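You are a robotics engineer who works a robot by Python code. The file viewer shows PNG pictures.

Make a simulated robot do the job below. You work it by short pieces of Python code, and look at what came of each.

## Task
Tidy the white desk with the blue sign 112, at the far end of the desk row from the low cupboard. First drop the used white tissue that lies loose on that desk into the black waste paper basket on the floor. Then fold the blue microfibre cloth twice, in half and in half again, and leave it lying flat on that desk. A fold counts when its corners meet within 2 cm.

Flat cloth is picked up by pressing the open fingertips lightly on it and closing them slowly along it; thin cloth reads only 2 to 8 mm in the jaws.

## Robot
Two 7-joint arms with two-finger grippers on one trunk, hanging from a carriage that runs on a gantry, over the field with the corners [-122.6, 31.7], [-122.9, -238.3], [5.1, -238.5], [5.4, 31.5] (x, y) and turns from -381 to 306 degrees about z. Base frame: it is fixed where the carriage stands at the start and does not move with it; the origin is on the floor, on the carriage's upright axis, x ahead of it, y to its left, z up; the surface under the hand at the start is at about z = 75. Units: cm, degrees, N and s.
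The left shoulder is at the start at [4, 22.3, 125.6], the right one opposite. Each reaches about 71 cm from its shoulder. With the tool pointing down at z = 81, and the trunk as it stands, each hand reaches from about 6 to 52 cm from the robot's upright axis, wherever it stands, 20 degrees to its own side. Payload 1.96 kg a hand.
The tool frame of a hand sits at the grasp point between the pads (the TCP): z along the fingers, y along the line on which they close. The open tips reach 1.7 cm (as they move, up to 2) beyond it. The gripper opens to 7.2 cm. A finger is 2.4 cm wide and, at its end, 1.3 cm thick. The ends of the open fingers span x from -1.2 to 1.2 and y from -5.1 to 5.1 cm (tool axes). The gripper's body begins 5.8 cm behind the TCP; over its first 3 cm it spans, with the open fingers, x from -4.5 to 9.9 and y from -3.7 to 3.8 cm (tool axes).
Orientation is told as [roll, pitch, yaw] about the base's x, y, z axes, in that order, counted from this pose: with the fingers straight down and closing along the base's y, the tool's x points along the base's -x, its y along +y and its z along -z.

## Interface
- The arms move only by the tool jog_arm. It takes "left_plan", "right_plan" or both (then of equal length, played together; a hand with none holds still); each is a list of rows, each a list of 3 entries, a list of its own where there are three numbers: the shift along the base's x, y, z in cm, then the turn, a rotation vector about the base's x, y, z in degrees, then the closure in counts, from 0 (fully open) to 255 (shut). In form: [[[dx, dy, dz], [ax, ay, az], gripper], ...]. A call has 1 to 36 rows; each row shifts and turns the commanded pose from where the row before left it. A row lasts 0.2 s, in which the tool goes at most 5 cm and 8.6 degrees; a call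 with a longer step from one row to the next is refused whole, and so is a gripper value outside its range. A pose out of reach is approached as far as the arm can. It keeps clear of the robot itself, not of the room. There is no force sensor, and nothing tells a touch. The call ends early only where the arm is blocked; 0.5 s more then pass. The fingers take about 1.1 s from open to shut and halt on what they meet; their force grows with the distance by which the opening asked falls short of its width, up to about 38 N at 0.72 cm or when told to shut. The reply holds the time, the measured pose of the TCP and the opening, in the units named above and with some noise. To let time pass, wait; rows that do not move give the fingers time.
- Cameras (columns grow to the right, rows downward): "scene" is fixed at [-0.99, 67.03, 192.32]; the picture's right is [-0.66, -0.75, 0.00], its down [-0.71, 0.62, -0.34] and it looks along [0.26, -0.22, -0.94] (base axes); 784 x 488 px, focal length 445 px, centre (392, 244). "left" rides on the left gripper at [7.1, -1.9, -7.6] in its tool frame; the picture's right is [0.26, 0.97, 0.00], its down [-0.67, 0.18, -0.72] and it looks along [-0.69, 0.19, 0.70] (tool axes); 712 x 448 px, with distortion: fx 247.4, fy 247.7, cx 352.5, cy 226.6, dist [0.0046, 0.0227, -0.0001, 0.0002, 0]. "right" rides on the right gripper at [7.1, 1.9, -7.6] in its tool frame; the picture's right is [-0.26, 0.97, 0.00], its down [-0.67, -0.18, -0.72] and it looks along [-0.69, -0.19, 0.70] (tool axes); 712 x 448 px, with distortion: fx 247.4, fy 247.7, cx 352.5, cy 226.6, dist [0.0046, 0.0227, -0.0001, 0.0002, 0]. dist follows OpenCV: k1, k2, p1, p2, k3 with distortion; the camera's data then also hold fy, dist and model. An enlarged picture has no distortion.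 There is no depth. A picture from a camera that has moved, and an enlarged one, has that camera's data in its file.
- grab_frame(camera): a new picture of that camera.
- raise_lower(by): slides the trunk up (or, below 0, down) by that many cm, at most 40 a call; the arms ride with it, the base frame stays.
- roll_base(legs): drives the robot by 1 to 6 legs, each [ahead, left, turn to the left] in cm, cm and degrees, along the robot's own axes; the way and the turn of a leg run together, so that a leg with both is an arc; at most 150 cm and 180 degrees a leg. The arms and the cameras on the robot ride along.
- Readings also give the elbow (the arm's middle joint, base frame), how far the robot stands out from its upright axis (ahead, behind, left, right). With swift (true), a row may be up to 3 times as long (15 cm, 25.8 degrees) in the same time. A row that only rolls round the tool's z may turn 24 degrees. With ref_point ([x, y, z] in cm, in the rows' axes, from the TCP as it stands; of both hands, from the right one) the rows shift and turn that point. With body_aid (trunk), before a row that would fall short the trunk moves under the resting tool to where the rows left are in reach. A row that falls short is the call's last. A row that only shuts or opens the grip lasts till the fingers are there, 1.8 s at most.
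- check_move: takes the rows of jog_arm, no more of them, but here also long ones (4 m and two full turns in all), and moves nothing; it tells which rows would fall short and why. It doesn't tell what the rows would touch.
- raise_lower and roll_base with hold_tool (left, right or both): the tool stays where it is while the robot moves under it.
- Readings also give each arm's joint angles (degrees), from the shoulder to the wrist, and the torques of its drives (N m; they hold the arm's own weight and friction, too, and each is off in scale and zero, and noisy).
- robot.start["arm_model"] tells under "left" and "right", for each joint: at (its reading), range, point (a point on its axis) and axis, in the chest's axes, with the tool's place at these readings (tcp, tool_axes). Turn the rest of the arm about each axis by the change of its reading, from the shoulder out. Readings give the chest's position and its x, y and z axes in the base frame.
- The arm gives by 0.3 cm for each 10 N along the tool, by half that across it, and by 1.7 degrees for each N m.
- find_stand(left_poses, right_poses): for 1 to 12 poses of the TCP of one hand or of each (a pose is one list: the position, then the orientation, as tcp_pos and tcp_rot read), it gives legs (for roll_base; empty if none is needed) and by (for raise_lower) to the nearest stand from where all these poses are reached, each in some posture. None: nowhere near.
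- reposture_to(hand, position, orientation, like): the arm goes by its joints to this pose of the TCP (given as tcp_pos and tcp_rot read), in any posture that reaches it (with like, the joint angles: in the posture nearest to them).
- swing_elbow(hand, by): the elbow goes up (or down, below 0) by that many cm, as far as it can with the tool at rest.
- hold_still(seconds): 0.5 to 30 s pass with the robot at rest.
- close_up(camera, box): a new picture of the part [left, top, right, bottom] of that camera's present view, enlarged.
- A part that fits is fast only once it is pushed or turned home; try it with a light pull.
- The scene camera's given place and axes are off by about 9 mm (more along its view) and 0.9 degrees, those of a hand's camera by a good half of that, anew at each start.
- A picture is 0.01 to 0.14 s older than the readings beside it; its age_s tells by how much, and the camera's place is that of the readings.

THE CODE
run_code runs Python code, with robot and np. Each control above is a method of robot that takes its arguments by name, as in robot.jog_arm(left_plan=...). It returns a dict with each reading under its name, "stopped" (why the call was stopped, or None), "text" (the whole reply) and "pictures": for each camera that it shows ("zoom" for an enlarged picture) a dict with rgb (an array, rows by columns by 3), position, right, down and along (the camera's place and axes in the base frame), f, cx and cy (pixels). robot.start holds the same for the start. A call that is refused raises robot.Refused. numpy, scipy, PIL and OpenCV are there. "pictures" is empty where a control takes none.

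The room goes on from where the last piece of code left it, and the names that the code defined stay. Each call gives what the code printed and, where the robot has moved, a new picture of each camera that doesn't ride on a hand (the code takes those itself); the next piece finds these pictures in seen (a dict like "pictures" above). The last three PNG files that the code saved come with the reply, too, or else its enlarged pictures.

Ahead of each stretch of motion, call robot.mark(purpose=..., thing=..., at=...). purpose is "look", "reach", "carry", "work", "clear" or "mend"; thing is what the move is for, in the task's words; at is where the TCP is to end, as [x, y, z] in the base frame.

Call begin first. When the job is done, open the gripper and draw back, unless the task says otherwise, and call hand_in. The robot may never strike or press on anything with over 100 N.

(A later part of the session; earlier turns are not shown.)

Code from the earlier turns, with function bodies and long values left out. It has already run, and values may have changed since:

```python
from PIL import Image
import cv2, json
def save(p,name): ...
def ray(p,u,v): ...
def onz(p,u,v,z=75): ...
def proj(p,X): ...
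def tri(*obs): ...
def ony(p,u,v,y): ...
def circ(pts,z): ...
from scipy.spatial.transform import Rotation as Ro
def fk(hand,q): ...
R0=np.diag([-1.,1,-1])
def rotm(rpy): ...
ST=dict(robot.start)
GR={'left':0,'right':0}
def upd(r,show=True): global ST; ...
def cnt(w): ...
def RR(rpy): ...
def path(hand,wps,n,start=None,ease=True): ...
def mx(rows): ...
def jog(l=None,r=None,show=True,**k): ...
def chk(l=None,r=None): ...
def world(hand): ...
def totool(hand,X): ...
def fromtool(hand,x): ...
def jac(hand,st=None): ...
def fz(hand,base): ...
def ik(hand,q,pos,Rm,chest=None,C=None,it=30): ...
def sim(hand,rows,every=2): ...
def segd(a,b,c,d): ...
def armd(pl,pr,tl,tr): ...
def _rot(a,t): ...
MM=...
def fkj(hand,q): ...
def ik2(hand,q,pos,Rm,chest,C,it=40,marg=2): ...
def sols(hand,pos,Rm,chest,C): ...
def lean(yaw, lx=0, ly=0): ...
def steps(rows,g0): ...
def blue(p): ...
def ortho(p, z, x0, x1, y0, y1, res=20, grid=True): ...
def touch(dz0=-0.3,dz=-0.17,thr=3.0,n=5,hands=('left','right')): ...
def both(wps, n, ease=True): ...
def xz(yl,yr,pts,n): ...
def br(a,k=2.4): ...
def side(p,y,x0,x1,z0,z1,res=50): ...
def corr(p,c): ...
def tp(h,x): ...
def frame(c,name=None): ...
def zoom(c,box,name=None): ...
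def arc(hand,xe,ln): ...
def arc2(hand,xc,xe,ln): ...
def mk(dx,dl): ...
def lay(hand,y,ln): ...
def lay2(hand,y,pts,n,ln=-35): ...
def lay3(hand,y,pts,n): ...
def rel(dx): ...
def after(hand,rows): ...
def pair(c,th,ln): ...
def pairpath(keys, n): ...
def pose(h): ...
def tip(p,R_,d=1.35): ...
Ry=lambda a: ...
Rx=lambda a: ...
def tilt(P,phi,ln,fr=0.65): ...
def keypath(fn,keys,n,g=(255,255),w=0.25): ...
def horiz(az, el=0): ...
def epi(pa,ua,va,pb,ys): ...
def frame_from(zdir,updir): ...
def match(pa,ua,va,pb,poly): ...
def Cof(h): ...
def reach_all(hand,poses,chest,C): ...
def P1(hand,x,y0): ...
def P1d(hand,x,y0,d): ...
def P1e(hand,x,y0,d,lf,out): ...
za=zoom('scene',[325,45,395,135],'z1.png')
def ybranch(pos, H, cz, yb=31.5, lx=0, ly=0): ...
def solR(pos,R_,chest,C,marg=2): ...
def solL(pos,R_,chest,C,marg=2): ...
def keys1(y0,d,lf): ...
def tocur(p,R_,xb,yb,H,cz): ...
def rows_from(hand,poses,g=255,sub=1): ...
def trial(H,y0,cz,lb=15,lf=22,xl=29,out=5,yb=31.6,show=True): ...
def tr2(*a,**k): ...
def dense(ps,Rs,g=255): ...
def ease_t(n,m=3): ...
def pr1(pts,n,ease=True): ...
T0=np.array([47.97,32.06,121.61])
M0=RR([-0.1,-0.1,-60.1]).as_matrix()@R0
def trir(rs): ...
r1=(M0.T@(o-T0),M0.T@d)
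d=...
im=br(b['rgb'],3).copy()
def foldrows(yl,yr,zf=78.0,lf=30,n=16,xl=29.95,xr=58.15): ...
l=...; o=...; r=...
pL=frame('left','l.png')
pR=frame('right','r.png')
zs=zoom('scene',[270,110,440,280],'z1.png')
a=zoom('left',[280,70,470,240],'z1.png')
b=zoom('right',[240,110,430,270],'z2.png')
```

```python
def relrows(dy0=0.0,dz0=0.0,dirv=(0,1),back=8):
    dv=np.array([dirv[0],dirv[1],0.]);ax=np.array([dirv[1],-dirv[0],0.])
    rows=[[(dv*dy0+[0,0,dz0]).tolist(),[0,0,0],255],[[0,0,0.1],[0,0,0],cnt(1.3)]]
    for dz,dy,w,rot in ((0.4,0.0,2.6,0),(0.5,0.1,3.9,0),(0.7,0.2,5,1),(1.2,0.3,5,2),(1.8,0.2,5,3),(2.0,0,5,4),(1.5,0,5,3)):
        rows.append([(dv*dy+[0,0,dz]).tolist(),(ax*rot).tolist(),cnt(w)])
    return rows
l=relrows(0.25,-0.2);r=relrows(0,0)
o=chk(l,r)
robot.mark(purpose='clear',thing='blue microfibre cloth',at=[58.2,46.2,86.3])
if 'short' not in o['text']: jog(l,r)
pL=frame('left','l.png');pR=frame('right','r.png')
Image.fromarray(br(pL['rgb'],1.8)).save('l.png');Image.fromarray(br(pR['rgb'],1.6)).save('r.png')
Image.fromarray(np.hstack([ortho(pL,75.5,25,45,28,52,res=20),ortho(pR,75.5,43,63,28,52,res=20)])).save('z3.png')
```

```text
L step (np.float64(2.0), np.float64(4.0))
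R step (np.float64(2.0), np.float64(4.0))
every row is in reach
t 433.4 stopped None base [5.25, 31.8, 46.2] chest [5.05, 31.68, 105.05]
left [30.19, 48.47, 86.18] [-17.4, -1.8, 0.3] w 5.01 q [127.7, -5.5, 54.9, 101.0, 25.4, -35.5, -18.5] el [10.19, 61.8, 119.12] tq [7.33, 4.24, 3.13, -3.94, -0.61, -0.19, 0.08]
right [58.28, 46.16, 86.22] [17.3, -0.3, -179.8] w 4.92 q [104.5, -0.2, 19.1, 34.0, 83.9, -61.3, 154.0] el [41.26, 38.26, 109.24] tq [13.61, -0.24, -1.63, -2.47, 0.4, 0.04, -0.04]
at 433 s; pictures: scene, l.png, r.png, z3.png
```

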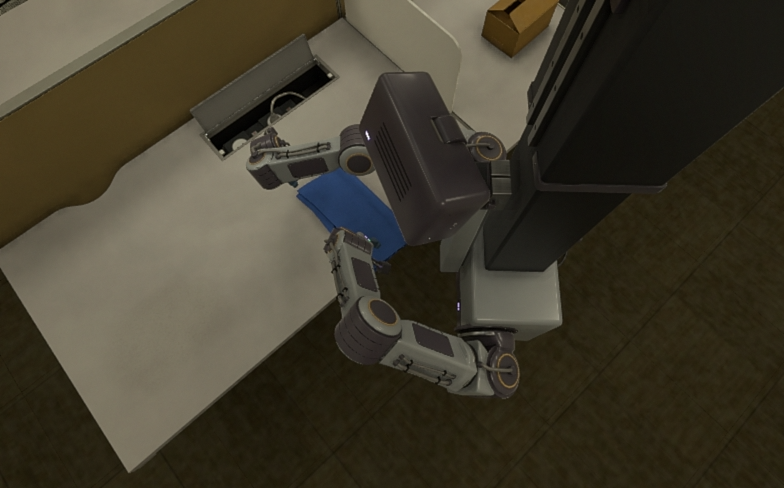

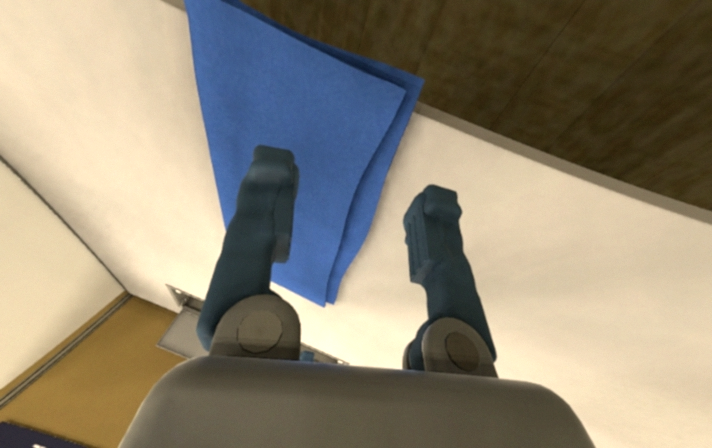

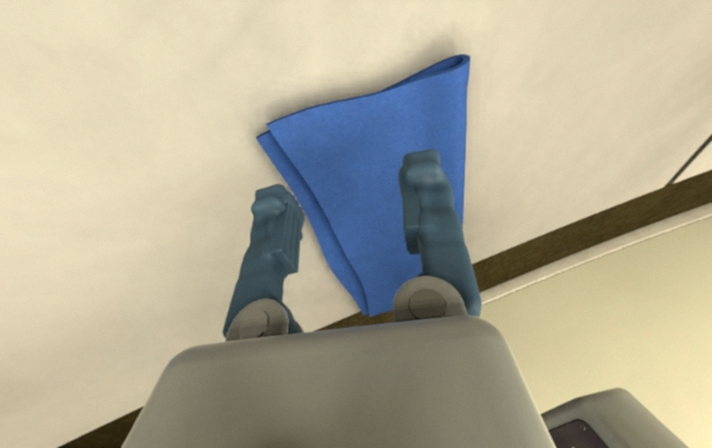

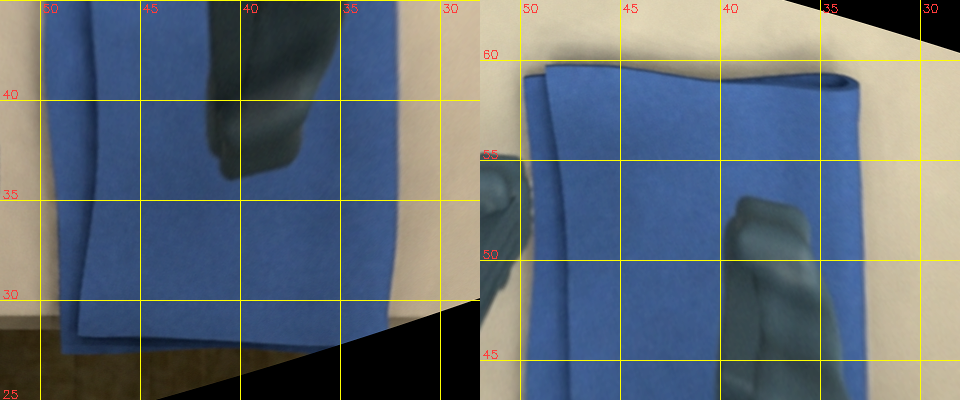

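```python
a=zoom('left',[340,40,460,140],'z1.png');Image.fromarray(br(a['rgb'],2.2)).save('z1.png')
b=zoom('right',[230,90,330,170],'z2.png');Image.fromarray(br(b['rgb'],2.0)).save('z2.png')
print(onz(pL,424,79,75.2),onz(pL,406,90,75.6),'far',onz(pR,256,137,75.3),onz(pR,267,124,75.6))
def GP(hand,x,y,z,tilt): return ([x,y,z],lean(-90 if hand=='left' else 90,-(90-tilt)))
for xb,H,cz in ((-10,10,105),(-16,10,105),(-22,8,105),(-16,10,98),(-22,8,98)):
    ch=np.array([xb,31.5,cz]);C=Cof(H);o=[]
    for hand,y in (('left',46.2),('right',35)):
        yaw=-90 if hand=='left' else 90
        ps=[GP(hand,22,y,76,12),GP(hand,27.3,y,75.5,12),([30,y,84],lean(yaw,-35)),([31,y,91],lean(yaw,0))]
        if hand=='left':ps.append(([37,40.5,77.5],lean(-90)))
        row=[]
        for p,R_ in ps:
            best=0
            s=1 if hand=='left' else -1
            for q0 in ([60,20,40*s,110,0,30,-90*s*0],[60,30,60*s,110,30*s,30,60],[60,30,60*s,110,30*s,30,-60],[110,10,40*s,80,40*s,-40,90],[110,10,40*s,80,40*s,-40,-90],[40,20,20*s,120,0,40,90],[40,20,20*s,120,0,40,-90]):
                q,e,pts=ik2(hand,q0,p,R_.as_matrix()@R0,ch,C)
                if e<0.15:best+=1
            row.append(best)
        o.append(row)
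    print(xb,H,cz,o)
```

```text
[27.39 48.91 75.2 ] [28.2  48.13 75.6 ] far [59.12 49.85 75.3 ] [59.75 48.68 75.6 ]
-10 10 105 [[7, 7, 7, 4, 4], [0, 2, 7, 7]]
-16 10 105 [[7, 7, 4, 4, 0], [2, 2, 7, 7]]
-22 8 105 [[7, 7, 4, 4, 0], [2, 7, 7, 7]]
-16 10 98 [[6, 7, 6, 4, 0], [0, 2, 7, 7]]
-22 8 98 [[7, 7, 4, 4, 0], [2, 1, 7, 7]]
at 433 s; pictures: z1.png, z2.png
```

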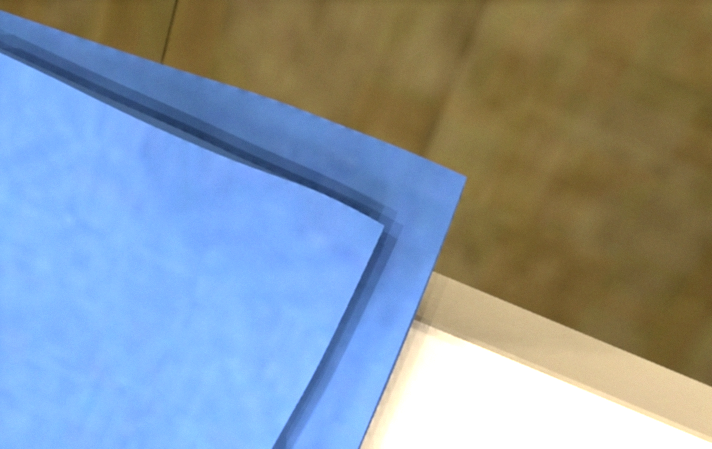

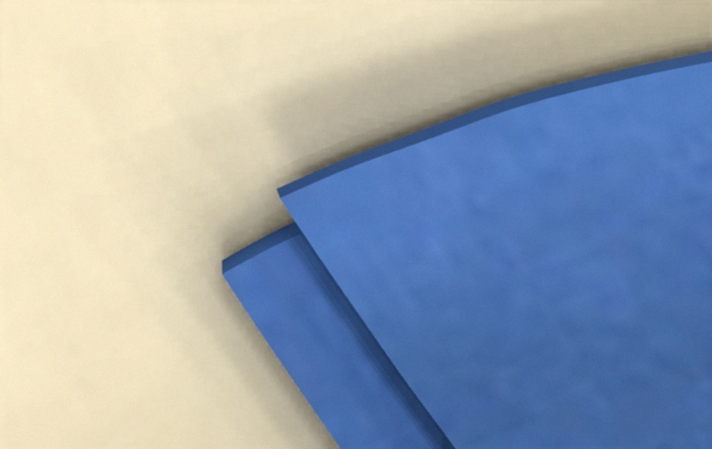

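```python
robot.mark(purpose='reach',thing='blue microfibre cloth',at=[37.5,41,78.1])
r=path('right',[([50,43.5,85.5],lean(-148,0,10),cnt(5)),([39.5,41.3,82],lean(-98,0,0),cnt(4.5)),([37.5,41,78.2],lean(-90),cnt(4.5))],16)
l=path('left',[([27,55,89],lean(-10,-10,5),cnt(5)),([24,59,91],lean(-25,-20,0),cnt(5))],10)
l+= [[[0,0,0],[0,0,0],cnt(5)]]*6
r=steps(r,GR['right'])
o=chk(l,r)
if 'short' not in o['text']:
    jog(l,r)
    B={h:np.array(ST[h+'_joint torques']) for h in('left','right')}
pR=frame('right','r.png');Image.fromarray(br(pR['rgb'],1.6)).save('r.png')
Image.fromarray(ortho(pR,75.5,24,50,28,52,res=22)).save('z3.png')
```

```text
L step (np.float64(2.22), np.float64(5.43))
R step (np.float64(2.14), np.float64(7.04))
every row is in reach
t 437.2 stopped None base [5.25, 31.8, 46.2] chest [5.22, 31.62, 104.83]
left [24.08, 58.89, 90.96] [9.3, -18.1, -26.8] w 5.01 q [149.8, 13.0, 44.7, 129.2, 25.5, -12.7, -50.3] el [-0.9, 62.98, 126.13] tq [5.91, 2.6, 2.16, -3.93, -0.34, 0.2, 0.1]
right [37.26, 40.98, 78.41] [-0.2, 0.1, -90.3] w 4.48 q [118.7, 29.2, 47.1, 129.2, 53.2, -3.3, 138.0] el [46.67, 26.8, 114.7] tq [8.89, -0.22, 5.51, -0.15, 0.06, -0.09, 0.02]
at 437 s; pictures: scene, r.png, z3.png
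```

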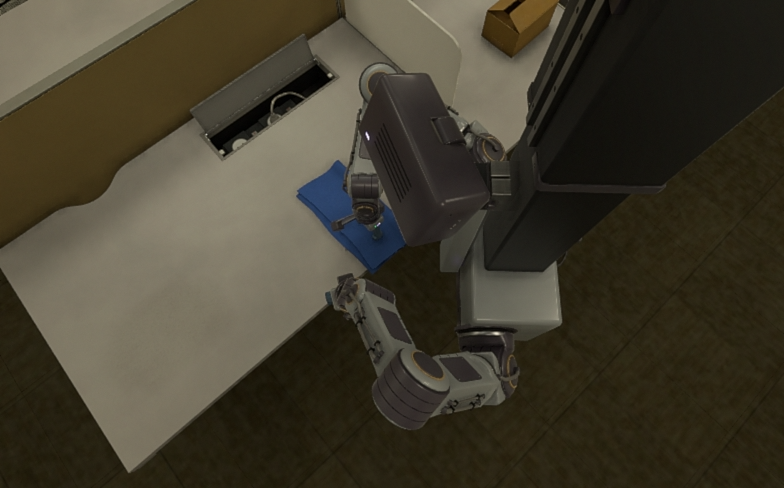

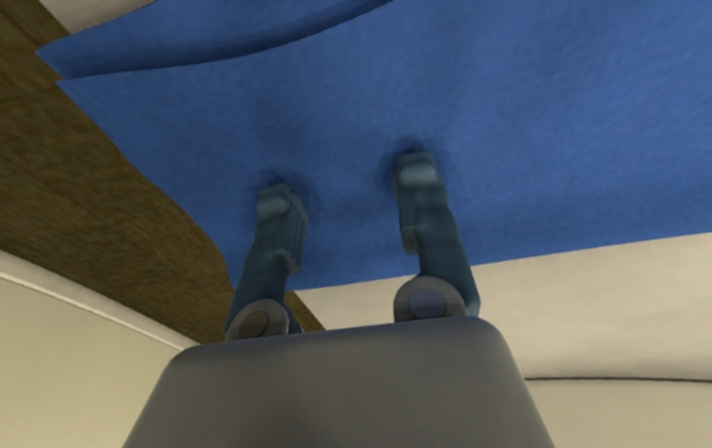

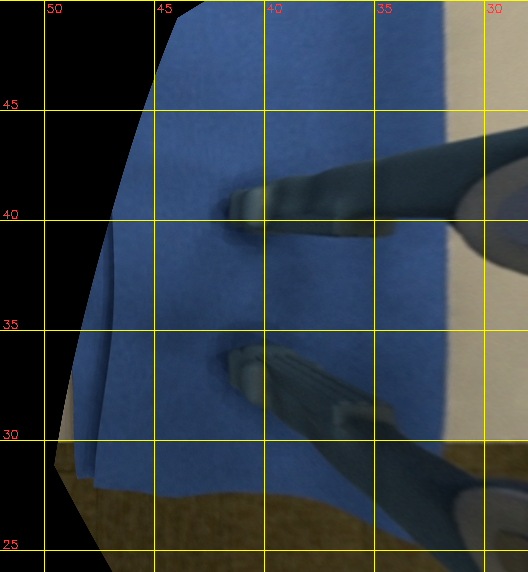

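```python
robot.mark(purpose='work',thing='blue microfibre cloth',at=[36,41,77.4])
touch(dz0=-0.8,dz=-0.15,thr=2.5,n=3,hands=('right',))
g=GR['right']
jog(None,[[[-0.3,0,0],[0,0,0],g],[[-0.5,0,0],[0,0,0],g],[[-0.4,0,0],[0,0,0],g],[[-0.15,0,0],[0,0,0],g]])
print(fz('right',B['right']))
pR=frame('right','r.png');Image.fromarray(br(pR['rgb'],1.6)).save('r.png')
zs=zoom('scene',[280,140,430,290],'z1.png');Image.fromarray(ortho(zs,75.5,23,63,27,53,res=20)).save('z1.png')
Image.fromarray(ortho(pR,75.5,24,50,28,52,res=22)).save('z3.png')
```

```text
right -0.8 [37.26, 41.09, 77.58] [-0.3, 0.2, -90.4] F 3.8
t 439.1 stopped None base [5.25, 31.8, 46.2] chest [5.26, 31.63, 104.83]
left [23.92, 58.96, 91.09] [9.3, -18.1, -26.8] w 5.01 q [149.8, 13.1, 44.6, 129.2, 25.5, -12.7, -50.4] el [-0.9, 62.98, 126.13] tq [5.88, 2.1, 2.35, -4.06, -0.35, 0.23, 0.12]
right [36.23, 41.03, 77.61] [-0.1, 0.1, -90.4] w 4.48 q [117.0, 26.9, 47.7, 129.9, 52.6, -1.2, 140.9] el [46.65, 28.26, 114.05] tq [7.89, -0.2, 4.16, 0.64, -0.13, -0.34, -0.05]
5.5
at 439 s; pictures: scene, r.png, z1.png, z3.png
```

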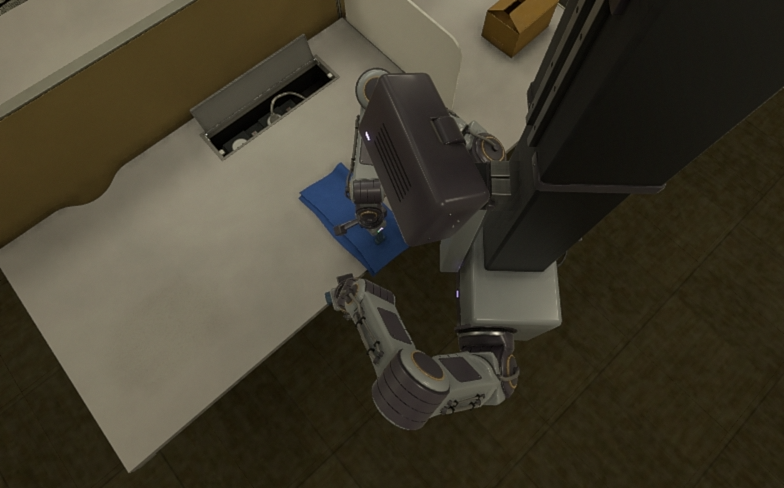

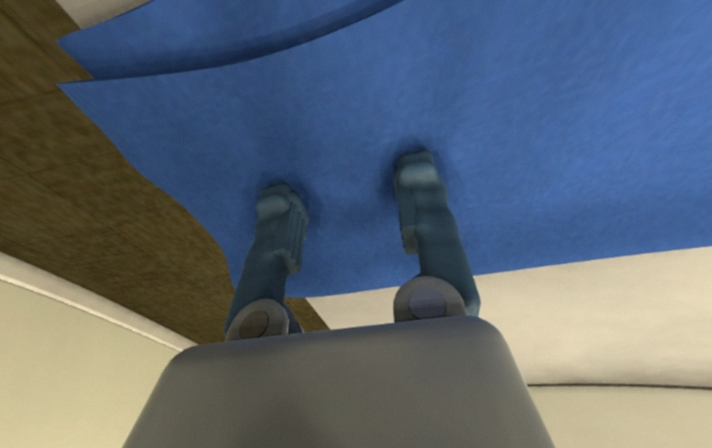

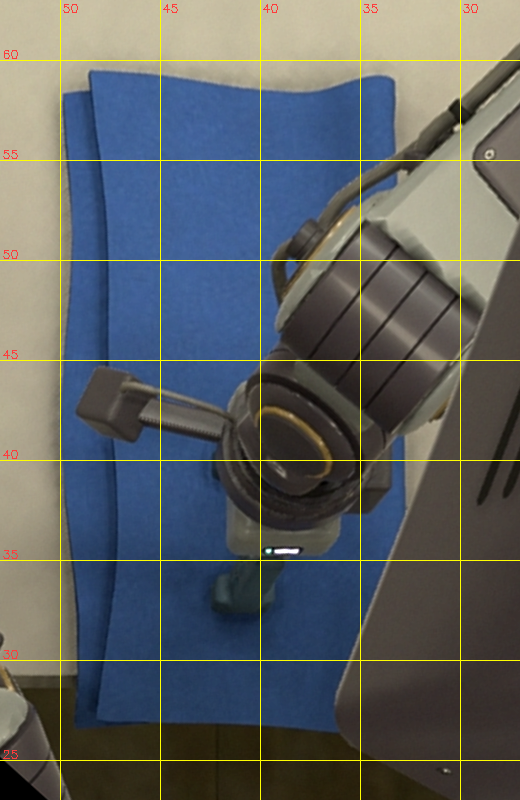

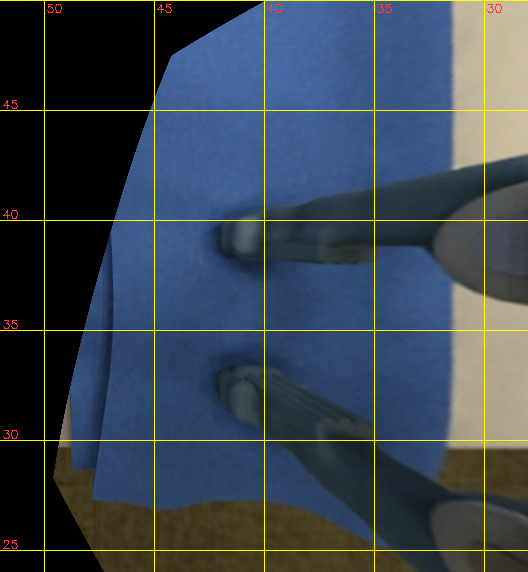

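```python
def GR_(hand,tilt,inw=0):
    # tool toward +x, tilt below horizontal, turned inward by inw about the closing axis
    s=-1 if hand=='left' else 1
    return Ro.from_euler('y',tilt,degrees=True)*Ro.from_euler('z',s*inw,degrees=True)*lean(90*s,-90)
def trial2(xb,H,cz,tilt=12,inw=6):
    out=[]
    for hand,y in (('left',46.0),('right',35)):
        s=-1 if hand=='left' else 1
        W=[([23,y-s*1,76],GR_(hand,tilt,inw)),([27.3,y,75],GR_(hand,tilt,inw)),([29,y,82],GR_(hand,50,inw)),([31,y,91],GR_(hand,85,inw))]
        if hand=='right':W=[([20,27,88],lean(-30)),([21,30,86],lean(40,-30))]+W
        else: W=[([17,50,88],lean(-70,-30)),([20,50,84],lean(-85,-50))]+W
        out.append(rows_from(hand,[tocur(p,R_,xb,31.6,H,cz) for p,R_ in W],sub=4))
    o=robot.check_move(left_plan=out[0],right_plan=out[1]);print(xb,H,cz,tilt,inw,o['text'][:260].replace('\n',' '))
for a_ in ((-14,16,105),(-18,16,105),(-18,22,105),(-22,14,105),(-18,16,99)):trial2(*a_)
```

```text
-14 16 105 12 6 right hand would fall short: row 10, 11, 12, 13, 14, 15, 16, 17, 18 (row 10: joint 2, 5 at its end (1 is at the shoulder); short by 0.6 cm and 4.0 degrees; another posture of the arm reaches the last pose; with body_aid the robot looks for a place from which t
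-18 16 105 12 6 right hand would fall short: row 11, 12, 13, 14, 15, 16, 17 (row 11: joint 2, 5 at its end (1 is at the shoulder); short by 1.8 cm and 12.0 degrees; another posture of the arm reaches the last pose; with body_aid the robot looks for a place from which the rows
-18 22 105 12 6 left hand would fall short: row 24 (row 24: joint 2 at its end (1 is at the shoulder); short by 0.8 cm and 3.0 degrees; no clear posture reaches the last pose from here; it does with the tool turned by [6.0, -14.0, 2.0] degrees about the base axes; with body_a
-22 14 105 12 6 right hand would fall short: row 12, 13, 14 (row 12: joint 2, 5 at its end (1 is at the shoulder); short by 2.7 cm and 18.0 degrees; another posture of the arm reaches the last pose; with body_aid the robot looks for a place from which the rows are in reach)
-18 16 99 12 6 right hand would fall short: row 11, 12, 13, 14, 15, 16, 17 (row 11: joint 2, 5 at its end (1 is at the shoulder); short by 1.2 cm and 8.0 degrees; another posture of the arm reaches the last pose; with body_aid the robot looks for a place from which the rows
at 439 s; pictures: scene
```

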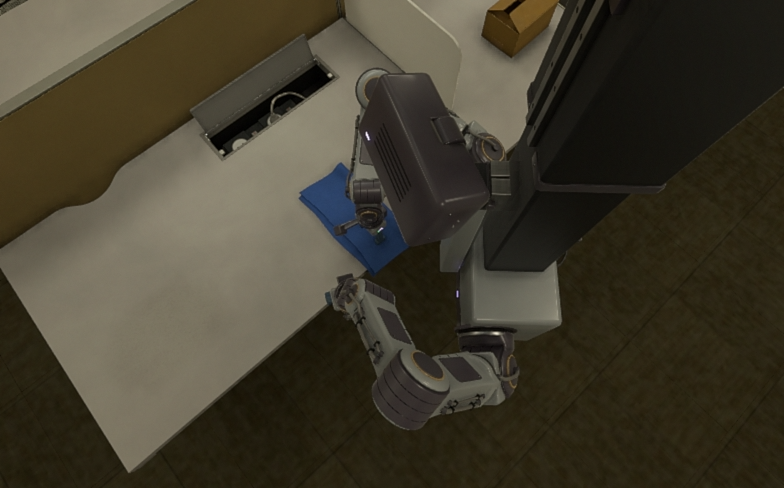

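```python
for a_ in ((-15,22,105,12,6),(-15,20,105,12,12),(-18,19,105,12,12),(-15,24,105,8,6),(-13,24,105,12,10),(-15,22,105,5,10),(-15,22,101,12,10)):trial2(*a_)
```

```text
-15 22 105 12 6 right hand would fall short: row 11, 12, 13, 14, 15, 16, 17, 18 (row 11: joint 2, 5 at its end (1 is at the shoulder); short by 3.0 cm and 19.0 degrees; another posture of the arm reaches the last pose; with body_aid the robot looks for a place from which the 
-15 20 105 12 12 right hand would fall short: row 10, 11, 12, 13, 14, 15, 16, 17 (row 10: joint 2, 5 at its end (1 is at the shoulder); short by 0.3 cm and 2.0 degrees; another posture of the arm reaches the last pose; with body_aid the robot looks for a place from which the r
-18 19 105 12 12 right hand would fall short: row 11, 12, 13, 14, 15, 16, 17 (row 11: joint 2, 5 at its end (1 is at the shoulder); short by 1.8 cm and 12.0 degrees; another posture of the arm reaches the last pose; with body_aid the robot looks for a place from which the rows
-15 24 105 8 6 right hand would fall short: row 10, 11, 12, 13, 14, 15, 16, 17, 18 (row 10: joint 2, 5 at its end (1 is at the shoulder); short by 0.6 cm and 4.0 degrees; another posture of the arm reaches the last pose; with body_aid the robot looks for a place from which t
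-13 24 105 12 10 right hand would fall short: row 10, 11, 12, 13, 14, 15, 16, 17, 18 (row 10: joint 2, 5 at its end (1 is at the shoulder); short by 0.9 cm and 6.0 degrees; another posture of the arm reaches the last pose; with body_aid the robot looks for a place from which t
-15 22 105 5 10 left hand would fall short: row 12 (row 12: joint 2, 5 at its end (1 is at the shoulder); short by 1.2 cm and 5.0 degrees; another posture of the arm reaches the last pose; with body_aid the robot looks for a place from which the rows are in reach) right hand 
-15 22 101 12 10 right hand would fall short: row 11, 12, 13, 14, 15, 16, 17 (row 11: joint 2, 5 at its end (1 is at the shoulder); short by 2.5 cm and 16.0 degrees; another posture of the arm reaches the last pose; with body_aid the robot looks for a place from which the rows
at 439 s; pictures: scene
```

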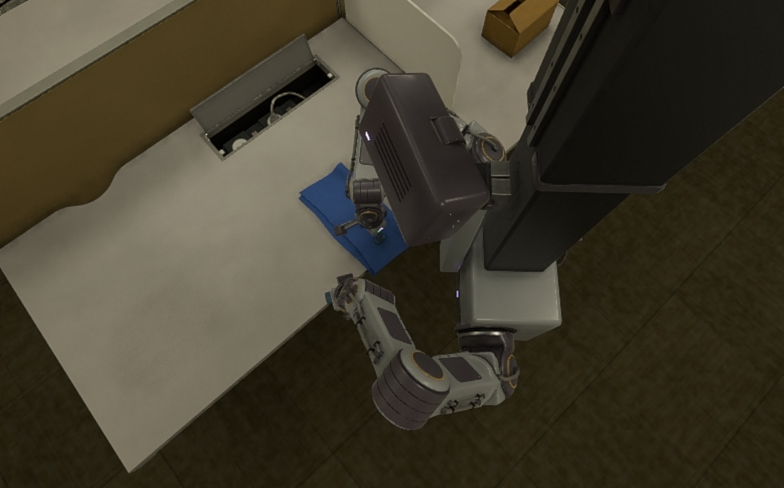

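```python
rng=np.random.default_rng(0)
def allsol(hand,p,R_,ch,C,n=40):
    out=[];rg=MM[hand]['rg']
    for i in range(n):
        q0=[rng.uniform(30,130),rng.uniform(-20,70),rng.uniform(-10,120),rng.uniform(50,120),rng.uniform(-70,70),rng.uniform(-70,70),rng.uniform(-150,150)]
        q,e,pts=ik2(hand,q0,p,R_.as_matrix()@R0,np.array(ch),C,marg=0)
        if e<0.15:out.append((np.minimum(q-rg[:,0],rg[:,1]-q).min(),q,pts[3]))
    return sorted(out,key=lambda a:a[2][2])
for xb,H,cz in ((-15,22,105),(-15,22,95),(-15,22,113)):
    for tilt,p in ((12,[27.3,35,75]),(45,[29,35,82])):
        print('--',xb,H,cz,tilt)
        S_=allsol('right',p,GR_('right',tilt,8),[xb,31.5,cz],Cof(H),30)
        for m,q,e in S_[::max(1,len(S_)//6)]:print(round(m),np.round(q),np.round(e))
```

```text
-- -15 22 105 12
17 [ -2.   6. 129. 102. -67.  16.  87.] [-2. 12. 79.]
6 [  6.  12. 116. 100. -78.  23.  92.] [ 2. 11. 79.]
0 [ 12.  14. 109.  98. -84.  27.  95.] [ 4. 11. 80.]
0 [ 12.  14. 108.  98. -84.  28.  95.] [ 4. 11. 80.]
5 [ 62.  22.  72. 104.  57. 110. -98.] [20. 14. 92.]
9 [  80.   14.   39.  108.   -5.  106. -130.] [22. 18. 99.]
8 [  84.    6.   26.  107.  -33.  107. -144.] [ 21.  20. 100.]
7 [  84.    3.   22.  106.  -42.  108. -149.] [ 21.  22. 100.]
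-- -15 22 105 45
0 [ 21.  21. 146. 122.  27.  97. 172.] [10.  9. 83.]
18 [ 37.  33. 115. 122. -27.  97. 147.] [15.  7. 87.]
9 [ 61.  31.  81. 119. -75. 102. 127.] [20. 10. 93.]
0 [101.  18.  66. 117.  84.  43. -58.] [ 23.  17. 109.]
13 [112.  11.  52. 119.  71.  37. -53.] [ 21.  19. 113.]
13 [129. -10.  30. 122.  46.  29. -42.] [ 15.  26. 119.]
0 [135. -23.  21. 122.  32.  25. -35.] [ 10.  30. 120.]
-- -15 22 95 12
4 [  4.   3. 125. 121. -80.  26.  61.] [ 0. 15. 69.]
0 [  7.   5. 122. 121. -84.  27.  62.] [ 2. 14. 69.]
0 [  8.   5. 122. 121. -84.  27.  62.] [ 2. 14. 69.]
7 [-10. -11. 140. 123. -58.  19.  56.] [-8. 18. 70.]
0 [  48.   29.  108.  123.   67.  115. -122.] [18. 10. 80.]
5 [  74.   32.   73.  125.   25.  110. -135.] [22. 10. 88.]
3 [ 101.    9.   28.  124.  -45.  112. -158.] [22. 20. 98.]
-- -15 22 95 45
0 [ 32.  14. 147. 128.   4. 114. 145.] [13. 14. 75.]
0 [ 48.  28. 122. 128. -33. 115. 134.] [18. 10. 80.]
0 [121.  20.  69. 124.  84.  23. -58.] [ 20.  15. 107.]
5 [126.  18.  64. 124.  79.  21. -57.] [ 19.  15. 109.]
18 [140.   8.  48. 126.  59.  16. -53.] [ 15.  18. 114.]
17 [148.  -1.  37. 127.  45.  13. -49.] [ 11.  20. 116.]
0 [160. -23.  21. 128.  17.  10. -41.] [  3.  26. 116.]
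-- -15 22 113 12
17 [ -2.   3. 130.  80. -61.   6. 104.] [-2. 13. 87.]
9 [  9.  10. 111.  76. -75.  19. 114.] [ 2. 12. 87.]
0 [ 19.  12.  92.  72. -84.  33. 123.] [ 6. 13. 88.]
0 [  63.   -3.   12.   76.  -74.  104. -172.] [17. 23. 99.]
0 [  63.   -4.   12.   76.  -74.  104. -172.] [17. 23. 99.]
15 [  66.    8.   44.   87.   24.  100. -103.] [ 19.  19. 100.]
-- -15 22 113 45
2 [ 29.  21. 107. 105. -82.  78.  99.] [12. 11. 91.]
30 [ 35.  32. 101. 111. -45.  83. 142.] [14.  7. 94.]
8 [  35.   35.  117.  113.   23.   83. -164.] [15.  6. 95.]
4 [ 73.  25.  81. 106.  80.  64. -80.] [ 22.  13. 105.]
12 [ 89.  17.  60. 107.  72.  54. -66.] [ 23.  17. 111.]
21 [ 99.   6.  45. 109.  63.  47. -56.] [ 22.  21. 115.]
22 [105.  -1.  36. 110.  57.  42. -50.] [ 20.  24. 117.]
0 [114. -23.  17. 112.  39.  33. -34.] [ 14.  31. 120.]
at 439 s; pictures: none, as the robot has not moved
```

```python
def bestm(hand,p,R_,ch,C):
    rg=MM[hand]['rg'];best=(-1,None,None)
    seeds=[[66,8,44,87,24,100,-103],[75,15,50,80,45,75,-85],[99,6,45,100,60,40,-56],[110,5,45,70,60,-30,-50],[60,25,65,85,55,85,-85]]
    for q0 in seeds:
        q0=np.array(q0,float)
        if hand=='left':q0[6]=abs(q0[6])*SG
        q,e,pts=ik2(hand,q0,p,R_.as_matrix()@R0,np.array(ch),C,marg=0)
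        if e<0.15 and pts[3][2]>88:
            m=np.minimum(q-rg[:,0],rg[:,1]-q).min()
            if m>best[0]:best=(m,q,pts[3])
    return best
for SG in (1,-1):
    m=bestm('left',[27.3,46,75],GR_('left',12,8),[-20,31.5,108],Cof(17));print(SG,m)
SG=-1
for xb,H,cz in ((-20,17,108),(-24,15,108),(-24,15,102),(-28,14,105),(-20,17,113),(-24,19,108)):
    o=[]
    for hand,y in (('left',46),('right',35)):
        o.append([round(bestm(hand,[x,y,z],GR_(hand,t_,8),[xb,31.5,cz],Cof(H))[0]) for x,z,t_ in ((23,75.5,12),(27.3,75,12),(28,78,28),(29,82,45),(29.5,90,80))])
    print(xb,H,cz,o)
```

```text
1 (np.float64(25.283117726000796), array([ 43.37,  18.22,  84.57,  75.5 , -38.16,  25.25, 146.72]), array([-7.65, 64.34, 89.2 ]))
-1 (np.float64(0.0), array([ 89.22, -23.  ,   2.86,  79.02,  -3.83,  67.7 , -95.4 ]), array([  3.18,  51.09, 104.91]))
-20 17 108 [[0, 0, 8, 30, 10], [15, 25, 37, 30, 34]]
-24 15 108 [[0, 0, 11, 28, 4], [26, 26, 40, 32, 29]]
-24 15 102 [[0, 0, 18, 34, 3], [22, 32, 41, 32, 26]]
-28 14 105 [[0, 2, 14, 25, -1], [29, 25, 38, 35, 18]]
-20 17 113 [[0, 0, 3, 23, 10], [20, 24, 38, 31, 34]]
-24 19 108 [[0, 1, 7, 22, -1], [22, 31, 45, 34, 33]]
at 439 s; pictures: none, as the robot has not moved
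```

```python
for xb,H,cz in ((-22,15,106),(-22,8,106),(-18,10,108)):
    for tilt,p in ((12,[27.3,46,75]),(30,[28,46,78])):
        print('--',xb,H,cz,tilt)
        S_=allsol('left',p,GR_('left',tilt,4),[xb,31.5,cz],Cof(H),36)
        for m,q,e in S_[::max(1,len(S_)//7)]:print(round(m),np.round(q),np.round(e))
        print('   right',bestm('right',[p[0],35,p[2]],GR_('right',tilt,10),[xb,31.5,cz],Cof(H))[:2])
```

```text
-- -22 15 106 12
0 [ 12.  -2. 147.  80. -13.  14.  96.] [-16.  54.  81.]
34 [ 39.  17.  96.  77. -37.  28. 138.] [-9. 63. 86.]
20 [ 50.  18.  78.  76. -41.  35. 152.] [-7. 64. 89.]
6 [ 61.  15.  61.  75. -43.  43. 166.] [-4. 64. 92.]
3 [  75.    8.   39.   76.  -39.   54. -169.] [-1. 62. 97.]
21 [  82.    1.   28.   78.  -32.   60. -151.] [  1.  60. 100.]
0 [ 93. -23.   8.  80.  14.  65. -83.] [  2.  50. 104.]
2 [ 93. -21.   9.  80.  11.  65. -87.] [  2.  51. 104.]
   right (np.float64(28.712689053370397), array([  83.03,    5.71,   41.9 ,   89.22,   26.42,   84.32, -102.86]))
-- -22 15 106 30
0 [ 19.  -1. 147.  88.  -9.  46. 100.] [-13.  55.  82.]
20 [ 32.  13. 127.  88.  -5.  48. 129.] [-10.  62.  85.]
17 [ 47.  21. 107.  88.  -0.  49. 155.] [-7. 66. 89.]
0 [ 59.  23.  93.  88.   2.  48. 172.] [-5. 67. 93.]
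32 [  90.   12.   52.   88.    9.   46. -140.] [  0.  64. 104.]
25 [  99.    2.   38.   88.   10.   44. -120.] [  2.  60. 108.]
7 [108. -16.  18.  88.   9.  41. -91.] [  2.  52. 111.]
0 [109. -23.  11.  88.   9.  40. -82.] [  1.  50. 111.]
   right (np.float64(45.18325973919178), array([  82.03,   22.18,   66.96,   98.37,   37.1 ,   68.71, -116.27]))
-- -22 8 106 12
19 [ 18.  17. 128.  86. -30.  21. 115.] [-12.  61.  82.]
22 [ 49.  26.  77.  83. -48.  39. 150.] [-4. 65. 89.]
0 [  77.   14.   34.   83.  -48.   60. -172.] [ 2. 62. 98.]
10 [  81.   11.   28.   84.  -44.   63. -162.] [  3.  61. 100.]
23 [  90.   -0.   17.   87.  -23.   70. -130.] [  5.  57. 103.]
0 [ 93. -23.   6.  85.  34.  68. -60.] [  4.  47. 104.]
0 [ 93. -23.   6.  85.  34.  68. -60.] [  4.  47. 104.]
7 [ 94. -16.  10.  87.  19.  71. -79.] [  5.  50. 105.]
   right (np.float64(18.912314266669487), array([  83.76,   -4.09,   39.17,   82.23,   24.92,   78.01, -102.64]))
-- -22 8 106 30
0 [ 16.   7. 147.  96. -12.  49. 106.] [-12.  57.  82.]
14 [ 25.  19. 133.  96.  -9.  51. 126.] [-10.  62.  84.]
0 [ 56.  32.  94.  96.  -1.  53. 172.] [-3. 68. 93.]
21 [  84.   26.   61.   96.    7.   52. -151.] [  1.  67. 102.]
40 [  95.   18.   45.   96.    9.   50. -132.] [  3.  64. 106.]
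16 [109.  -7.  19.  96.  12.  47. -93.] [  4.  54. 112.]
0 [112. -23.   5.  96.  11.  45. -72.] [  3.  47. 112.]
8 [111. -15.  12.  96.  11.  46. -82.] [  4.  50. 112.]
   right (np.float64(34.57814306261755), array([  84.98,   11.58,   62.78,   91.2 ,   34.31,   62.5 , -116.13]))
-- -18 10 108 12
0 [  1.   5. 147.  90. -18.  12.  96.] [-15.  56.  82.]
37 [ 30.  25.  98.  87. -47.  27. 130.] [-7. 65. 87.]
26 [ 47.  24.  71.  84. -57.  38. 146.] [-2. 65. 90.]
10 [ 62.  19.  47.  83. -62.  51. 162.] [ 2. 64. 94.]
1 [  76.    6.   22.   84.  -58.   67. -171.] [ 6. 60. 99.]
0 [ 88. -23.  10.  87.  44.  75. -55.] [  7.  48. 104.]
12 [  90.  -11.   12.   91.   -3.   78. -104.] [  8.  53. 105.]
10 [ 90. -13.  12.  91.   9.  78. -93.] [  8.  52. 105.]
   right (np.float64(21.628523201906397), array([  78.35,   -1.37,   41.65,   87.24,   26.48,   87.69, -103.15]))
-- -18 10 108 30
0 [  8.   6. 147. 101. -15.  46.  98.] [-12.  56.  82.]
0 [ 59.  33.  81. 101. -11.  55. 172.] [-1. 69. 96.]
0 [  71.   31.   67.  101.   -7.   56. -172.] [ 2. 69. 99.]
37 [  93.   17.   41.  101.    3.   57. -135.] [  6.  64. 107.]
34 [  97.   11.   36.  101.    6.   57. -124.] [  7.  62. 109.]
0 [109. -23.  10. 101.  17.  52. -71.] [  7.  48. 113.]
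5 [108. -18.  13. 101.  15.  53. -78.] [  7.  50. 113.]
2 [109. -21.  11. 101.  15.  52. -75.] [  7.  49. 113.]
   right (np.float64(38.107082723074186), array([  78.73,   15.11,   64.9 ,   98.41,   34.57,   72.91, -116.8 ]))
at 439 s; pictures: none, as the robot has not moved
```

```python
robot.mark(purpose='clear',thing='blue microfibre cloth',at=[36,36,90])
p0,_=pose('right')
r=path('right',[(p0+[0,0,2.5],lean(-90),None),([36.5,39,87],lean(-60,-5),None),([36,36,90],lean(-10,-10),None)],14)
o=chk(None,r)
if 'short' not in o['text']:
    jog(None,r,show=False)
    robot.mark(purpose='reach',thing='blue microfibre cloth',at=[23,34,75.5])
    upd(robot.roll_base(legs=[[-24.3,13.2,-34.2]]))
zs=zoom('scene',[280,140,430,290],'z1.png');Image.fromarray(ortho(zs,75.5,23,63,27,53,res=20)).save('z1.png')
```

```text
R step (np.float64(2.08), np.float64(7.72))
right hand would fall short: row 9, 10, 11, 12, 13 (row 9: joint 4, 5 at its end (1 is at the shoulder); short by 0.3 cm and 3.0 degrees; the last pose is in reach with the trunk moved by -10.0 cm; with body_aid the robot looks for a place from which the rows are in reach)
at 439 s; pictures: scene, z1.png
```

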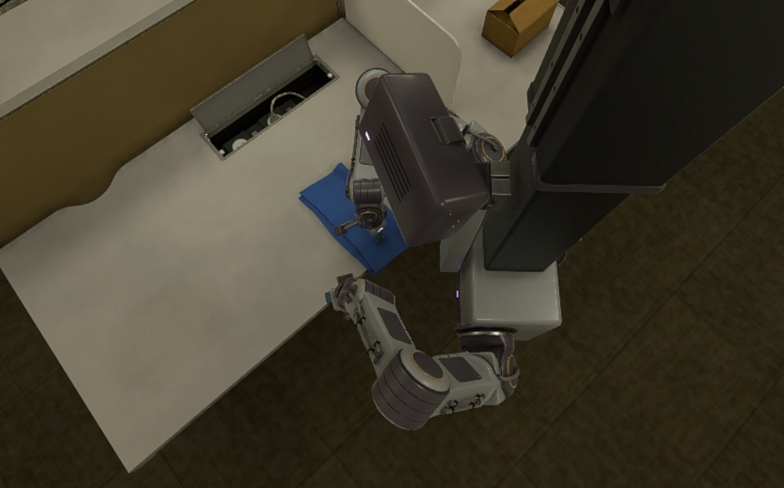

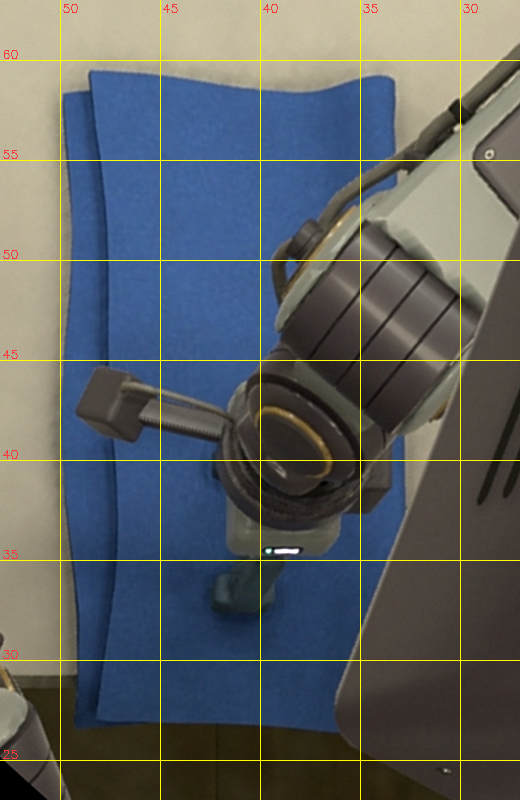

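```python
robot.mark(purpose='clear',thing='blue microfibre cloth',at=[42,51,86])
p0,_=pose('right')
r=path('right',[(p0+[0,0,2.5],lean(-90),None),([38.5,44.5,84],lean(-60,0),None),([42,51,86],lean(-10,0),None)],14)
o=chk(None,r)
if 'short' not in o['text']:
    jog(None,r,show=False)
    robot.mark(purpose='reach',thing='blue microfibre cloth',at=[23,34,75.5])
    upd(robot.roll_base(legs=[[-24.3,13.2,-34.2]]))
zs=zoom('scene',[280,140,430,290],'z1.png');Image.fromarray(ortho(zs,75.5,23,63,27,53,res=20)).save('z1.png')
```

```text
R step (np.float64(1.57), np.float64(7.66))
every row is in reach
t 444.6 stopped None base [-21.74, 31.32, 11.8] chest [-21.8, 31.51, 104.75]
left [9.21, 43.39, 91.03] [9.2, -18.0, -61.1] w 5.01 q [149.8, 13.1, 44.6, 129.2, 25.5, -12.6, -50.4] el [-8.54, 61.02, 126.15] tq [6.14, 1.89, 2.18, -3.78, -0.3, 0.27, 0.12]
right [19.66, 26.73, 85.79] [-0.3, 0.0, -44.3] w 4.48 q [128.3, 14.4, 44.8, 101.5, 50.0, -30.2, 48.8] el [8.65, 10.34, 119.19] tq [10.35, -0.06, 4.62, -1.44, 0.14, 0.05, 0.0]
at 445 s; pictures: scene, z1.png
```

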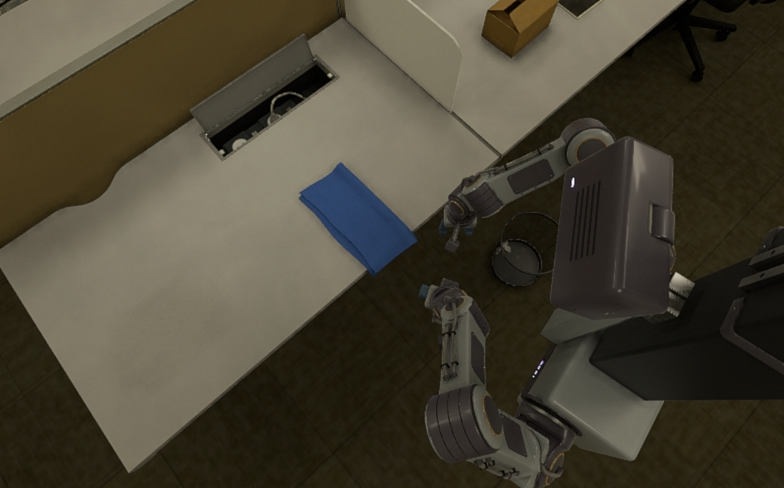

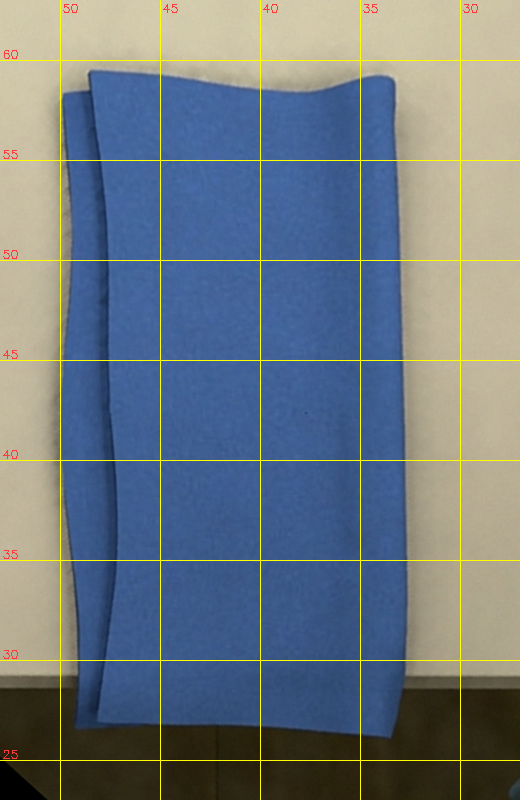

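```python
RLg=GR_('left',10,4);RRg=GR_('right',10,8)
def back(p,R_,d): return np.array(p,float)-d*(R_.as_matrix()@R0)[:,2]
gL=np.array([26.9,46.5,75.0]);gR=np.array([26.9,34.8,75.0]);g5=cnt(5.6)
n=26
l=path('left',[([14,46,85],lean(-75,-40),g5),([19,47,78.5],GR_('left',24,4),g5),(back(gL,RLg,4),RLg,g5)],n)
r=path('right',[([20,27.5,85],lean(10,-10),g5),([20,30,82],lean(60,-38),g5),([20.5,32.5,78],GR_('right',26,10),g5),(back(gR,RRg,4),RRg,g5)],n)
l=steps(l,GR['left']);r=steps(r,GR['right'])
o=chk(l,r)
a_=sim('left',l,5);b_=sim('right',r,5)
```

```text
L step (np.float64(1.18), np.float64(3.32))
R step (np.float64(1.39), np.float64(7.41))
right hand would fall short: row 23, 24, 25 (row 23: joint 2, 5 at its end (1 is at the shoulder); short by 0.6 cm and 4.0 degrees; another posture of the arm reaches the last pose; with body_aid the robot looks for a place from which the rows are in reach)
4 [10.92 44.56 88.9 ] err 0.00 [148.   7.  42. 131.  27.   1. -54.] el [ -7.38  58.71 125.72] j5 [  0.75  47.15 110.75]
9 [13.46 45.82 85.69] err 0.00 [141.  -3.  38. 131.  31.  21. -57.] el [ -4.31  54.74 123.69] j5 [  0.96  45.49 106.07]
14 [15.95 46.59 82.25] err 0.00 [130. -13.  31. 127.  33.  45. -58.] el [ -0.66  51.43 119.12] j5 [ 1.48 44.98 99.69]
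19 [18.8  47.   78.69] err 0.00 [114. -20.  20. 117.  36.  66. -60.] el [  2.19  49.25 112.36] j5 [ 2.7  45.17 92.19]
24 [22.7  46.8  75.86] err 0.00 [ 97. -19.  16.  97.  41.  78. -61.] el [  3.45  49.92 105.14] j5 [ 5.26 44.86 85.27]
25 [22.97 46.78 75.69] err 0.01 [ 96. -20.  15.  96.  41.  79. -61.] el [  3.45  49.87 104.72] j5 [ 5.44 44.84 84.86]
4 [19.88 26.94 85.58] err 0.00 [131.  11.  41. 105.  46. -26.  28.] el [  7.77  11.5  120.23] j5 [ 15.02  27.02 108.82]
9 [20.   27.71 84.78] err 0.00 [134.   6.  38. 111.  40. -15.   0.] el [  6.65  13.62 121.39] j5 [ 12.64  27.78 107.69]
14 [20.   29.38 82.81] err 0.00 [134.  -9.  35. 118.  41.   7. -15.] el [  4.97  19.96 120.93] j5 [  7.7   30.74 103.61]
19 [20.17 31.32 79.88] err 0.00 [118. -21.  36. 117.  63.  37. -21.] el [  6.08  25.43 114.04] j5 [ 2.84 33.13 95.23]
24 [22.63 34.02 75.98] err 2.34 [ 91. -23.  27.  90.  80.  61. -31.] el [  7.38  26.42 102.73] j5 [ 4.54 35.67 84.56]
25 [23.   34.24 75.69] err 2.46 [ 89. -23.  27.  87.  80.  63. -32.] el [  7.28  26.38 101.71] j5 [ 4.97 36.02 83.67]
at 445 s; pictures: scene
```

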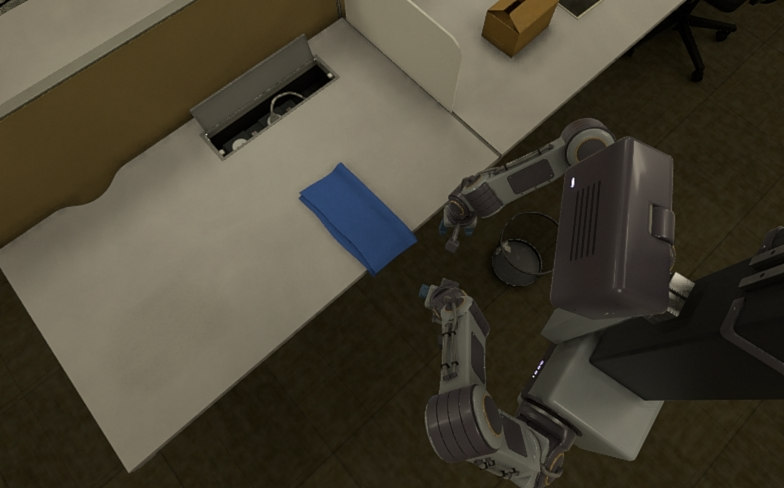

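```python
ch=np.array(ST['chest position']);C=np.array(ST['chest axes']).T
def jpath(hand,q1,pE,RE,n,g):
    q0=np.array(ST[hand+'_joint angles'],float);t=ease_t(n);ps=[];Rs=[]
    for s in t:
        tc,A,_=fk(hand,q0+(q1-q0)*s);ps.append(C@tc+ch);Rs.append(Ro.from_matrix(C@A@R0.T))
    p0,Q0=pose(hand);ps=np.array(ps);ps+=(p0-ps[0])*(1-t[:,None])+(pE-ps[-1])*t[:,None];Rs[0]=Q0;Rs[-1]=RE
    return ps,Rs,dense(ps,Rs,g)
pLe=back(gL,RLg,4.5);pRe=back(gR,RRg,4.5)
qL,e1,_=ik2('left',[85,0,25,88,-15,68,-125],pLe,RLg.as_matrix()@R0,ch,C);qR,e2,_=ik2('right',[83,5,42,95,20,90,-105],pRe,RRg.as_matrix()@R0,ch,C)
print(np.round(qL),e1,np.round(qR),e2)
psl,Rsl,l=jpath('left',qL,pLe,RLg,28,g5);psr,Rsr,r=jpath('right',qR,pRe,RRg,28,g5)
print(np.round(np.c_[psl,psr][::3],1))
def tail(hand,pe,g_,R_):
    inw=4 if hand=='left' else 8
    W=[(g_,R_),(g_+[1,0,3.5],GR_(hand,28,inw)),(g_+[2,0,8],GR_(hand,50,inw)),(g_+[2.5,0,14],GR_(hand,75,inw))]
    ps=[pe]+[w[0] for w in W];Rs=[R_]+[w[1] for w in W];rows=dense(np.array(ps),Rs,g5);out=[]
    for a in rows: out+=[[(np.array(a[0])/2).tolist(),(np.array(a[1])/2).tolist(),g5]]*2
    return out
print(mx(l),mx(r))
print(robot.check_move(left_plan=l+tail('left',pLe,gL,RLg),right_plan=r+tail('right',pRe,gR,RRg))['text'])
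```

```text
[  96.   -9.    9.   99.  -26.   81. -124.] 0.015323112675388734 [  80.    8.   49.   99.   24.   97. -113.] 0.020502659553947342
[[ 9.2 43.4 91.  19.7 26.7 85.8]
 [10.9 42.8 89.9 20.9 27.6 84.1]
 [14.2 42.  87.7 23.  29.5 81.2]
 [17.1 41.8 85.5 24.5 31.4 78.9]
 [19.5 42.  83.4 25.5 33.2 77.2]
 [21.4 42.6 81.4 26.  34.6 76.1]
 [22.7 43.6 79.6 25.9 35.4 75.5]
 [23.2 44.7 78.  25.3 35.6 75.3]
 [23.1 45.8 76.7 24.  35.1 75.5]
 [22.6 46.7 75.9 22.7 34.3 75.7]]
(np.float64(1.38), np.float64(3.42)) (np.float64(1.42), np.float64(7.79))
every row is in reach
at 445 s; pictures: scene
```

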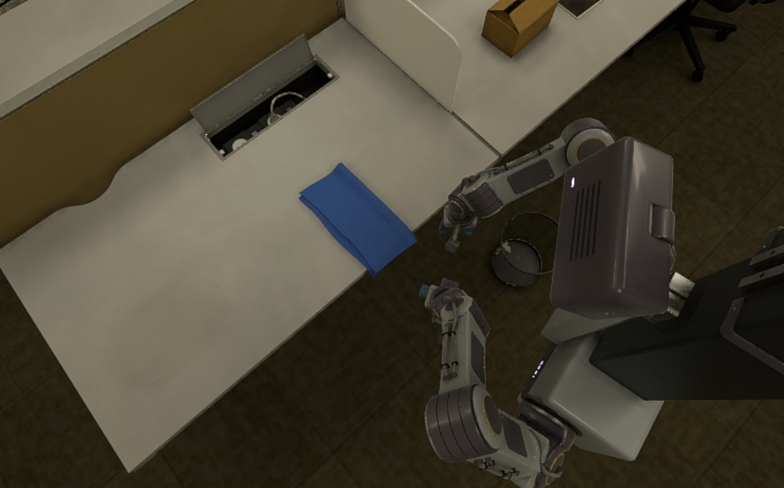

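```python
t=ease_t(28)
def variant(ey,ez,xb_):
    a=psr[0];b=psr[-1]
    P=np.c_[a[0]+(b[0]-a[0])*t+xb_*np.sin(np.pi*t),a[1]+(b[1]-a[1])*t**ey,a[2]+(b[2]-a[2])*t**ez]
    return P
PLn=psl.copy();PLn[:,1]=psl[0,1]+(psl[-1,1]-psl[0,1])*np.minimum(1,t*1.6)**0.8;PLn[:,0]=psl[0,0]+(psl[-1,0]-psl[0,0])*(1-(1-t)**1.6)
l=dense(PLn,Rsl,g5);good=None
for ey,ez,xb_ in ((1.5,0.8,0.8),(2.5,0.7,0.8),(1,1,0.8),(2.5,1,0.8)):
    P=variant(ey,ez,xb_);r=dense(P,Rsr,g5)
    tx=robot.check_move(left_plan=l+tail('left',pLe,gL,RLg),right_plan=r+tail('right',pRe,gR,RRg))['text']
    # farthest reach of the finger ends toward the desk
    ext=max((p_+(R_.as_matrix()@R0)@np.array([sx,sy,2.0]))[0] for p_,R_ in zip(P,Rsr) for sx in(-1.2,1.2) for sy in(-4.3,4.3))
    print(ey,ez,round(ext,1),tx[:200])
    if 'short' not in tx and good is None:good=(l,r,P)
```

```text
1.5 0.8 26.6 every row is in reach
2.5 0.7 26.6 every row is in reach
1 1 26.6 every row is in reach
2.5 1 26.6 every row is in reach
at 445 s; pictures: scene
```

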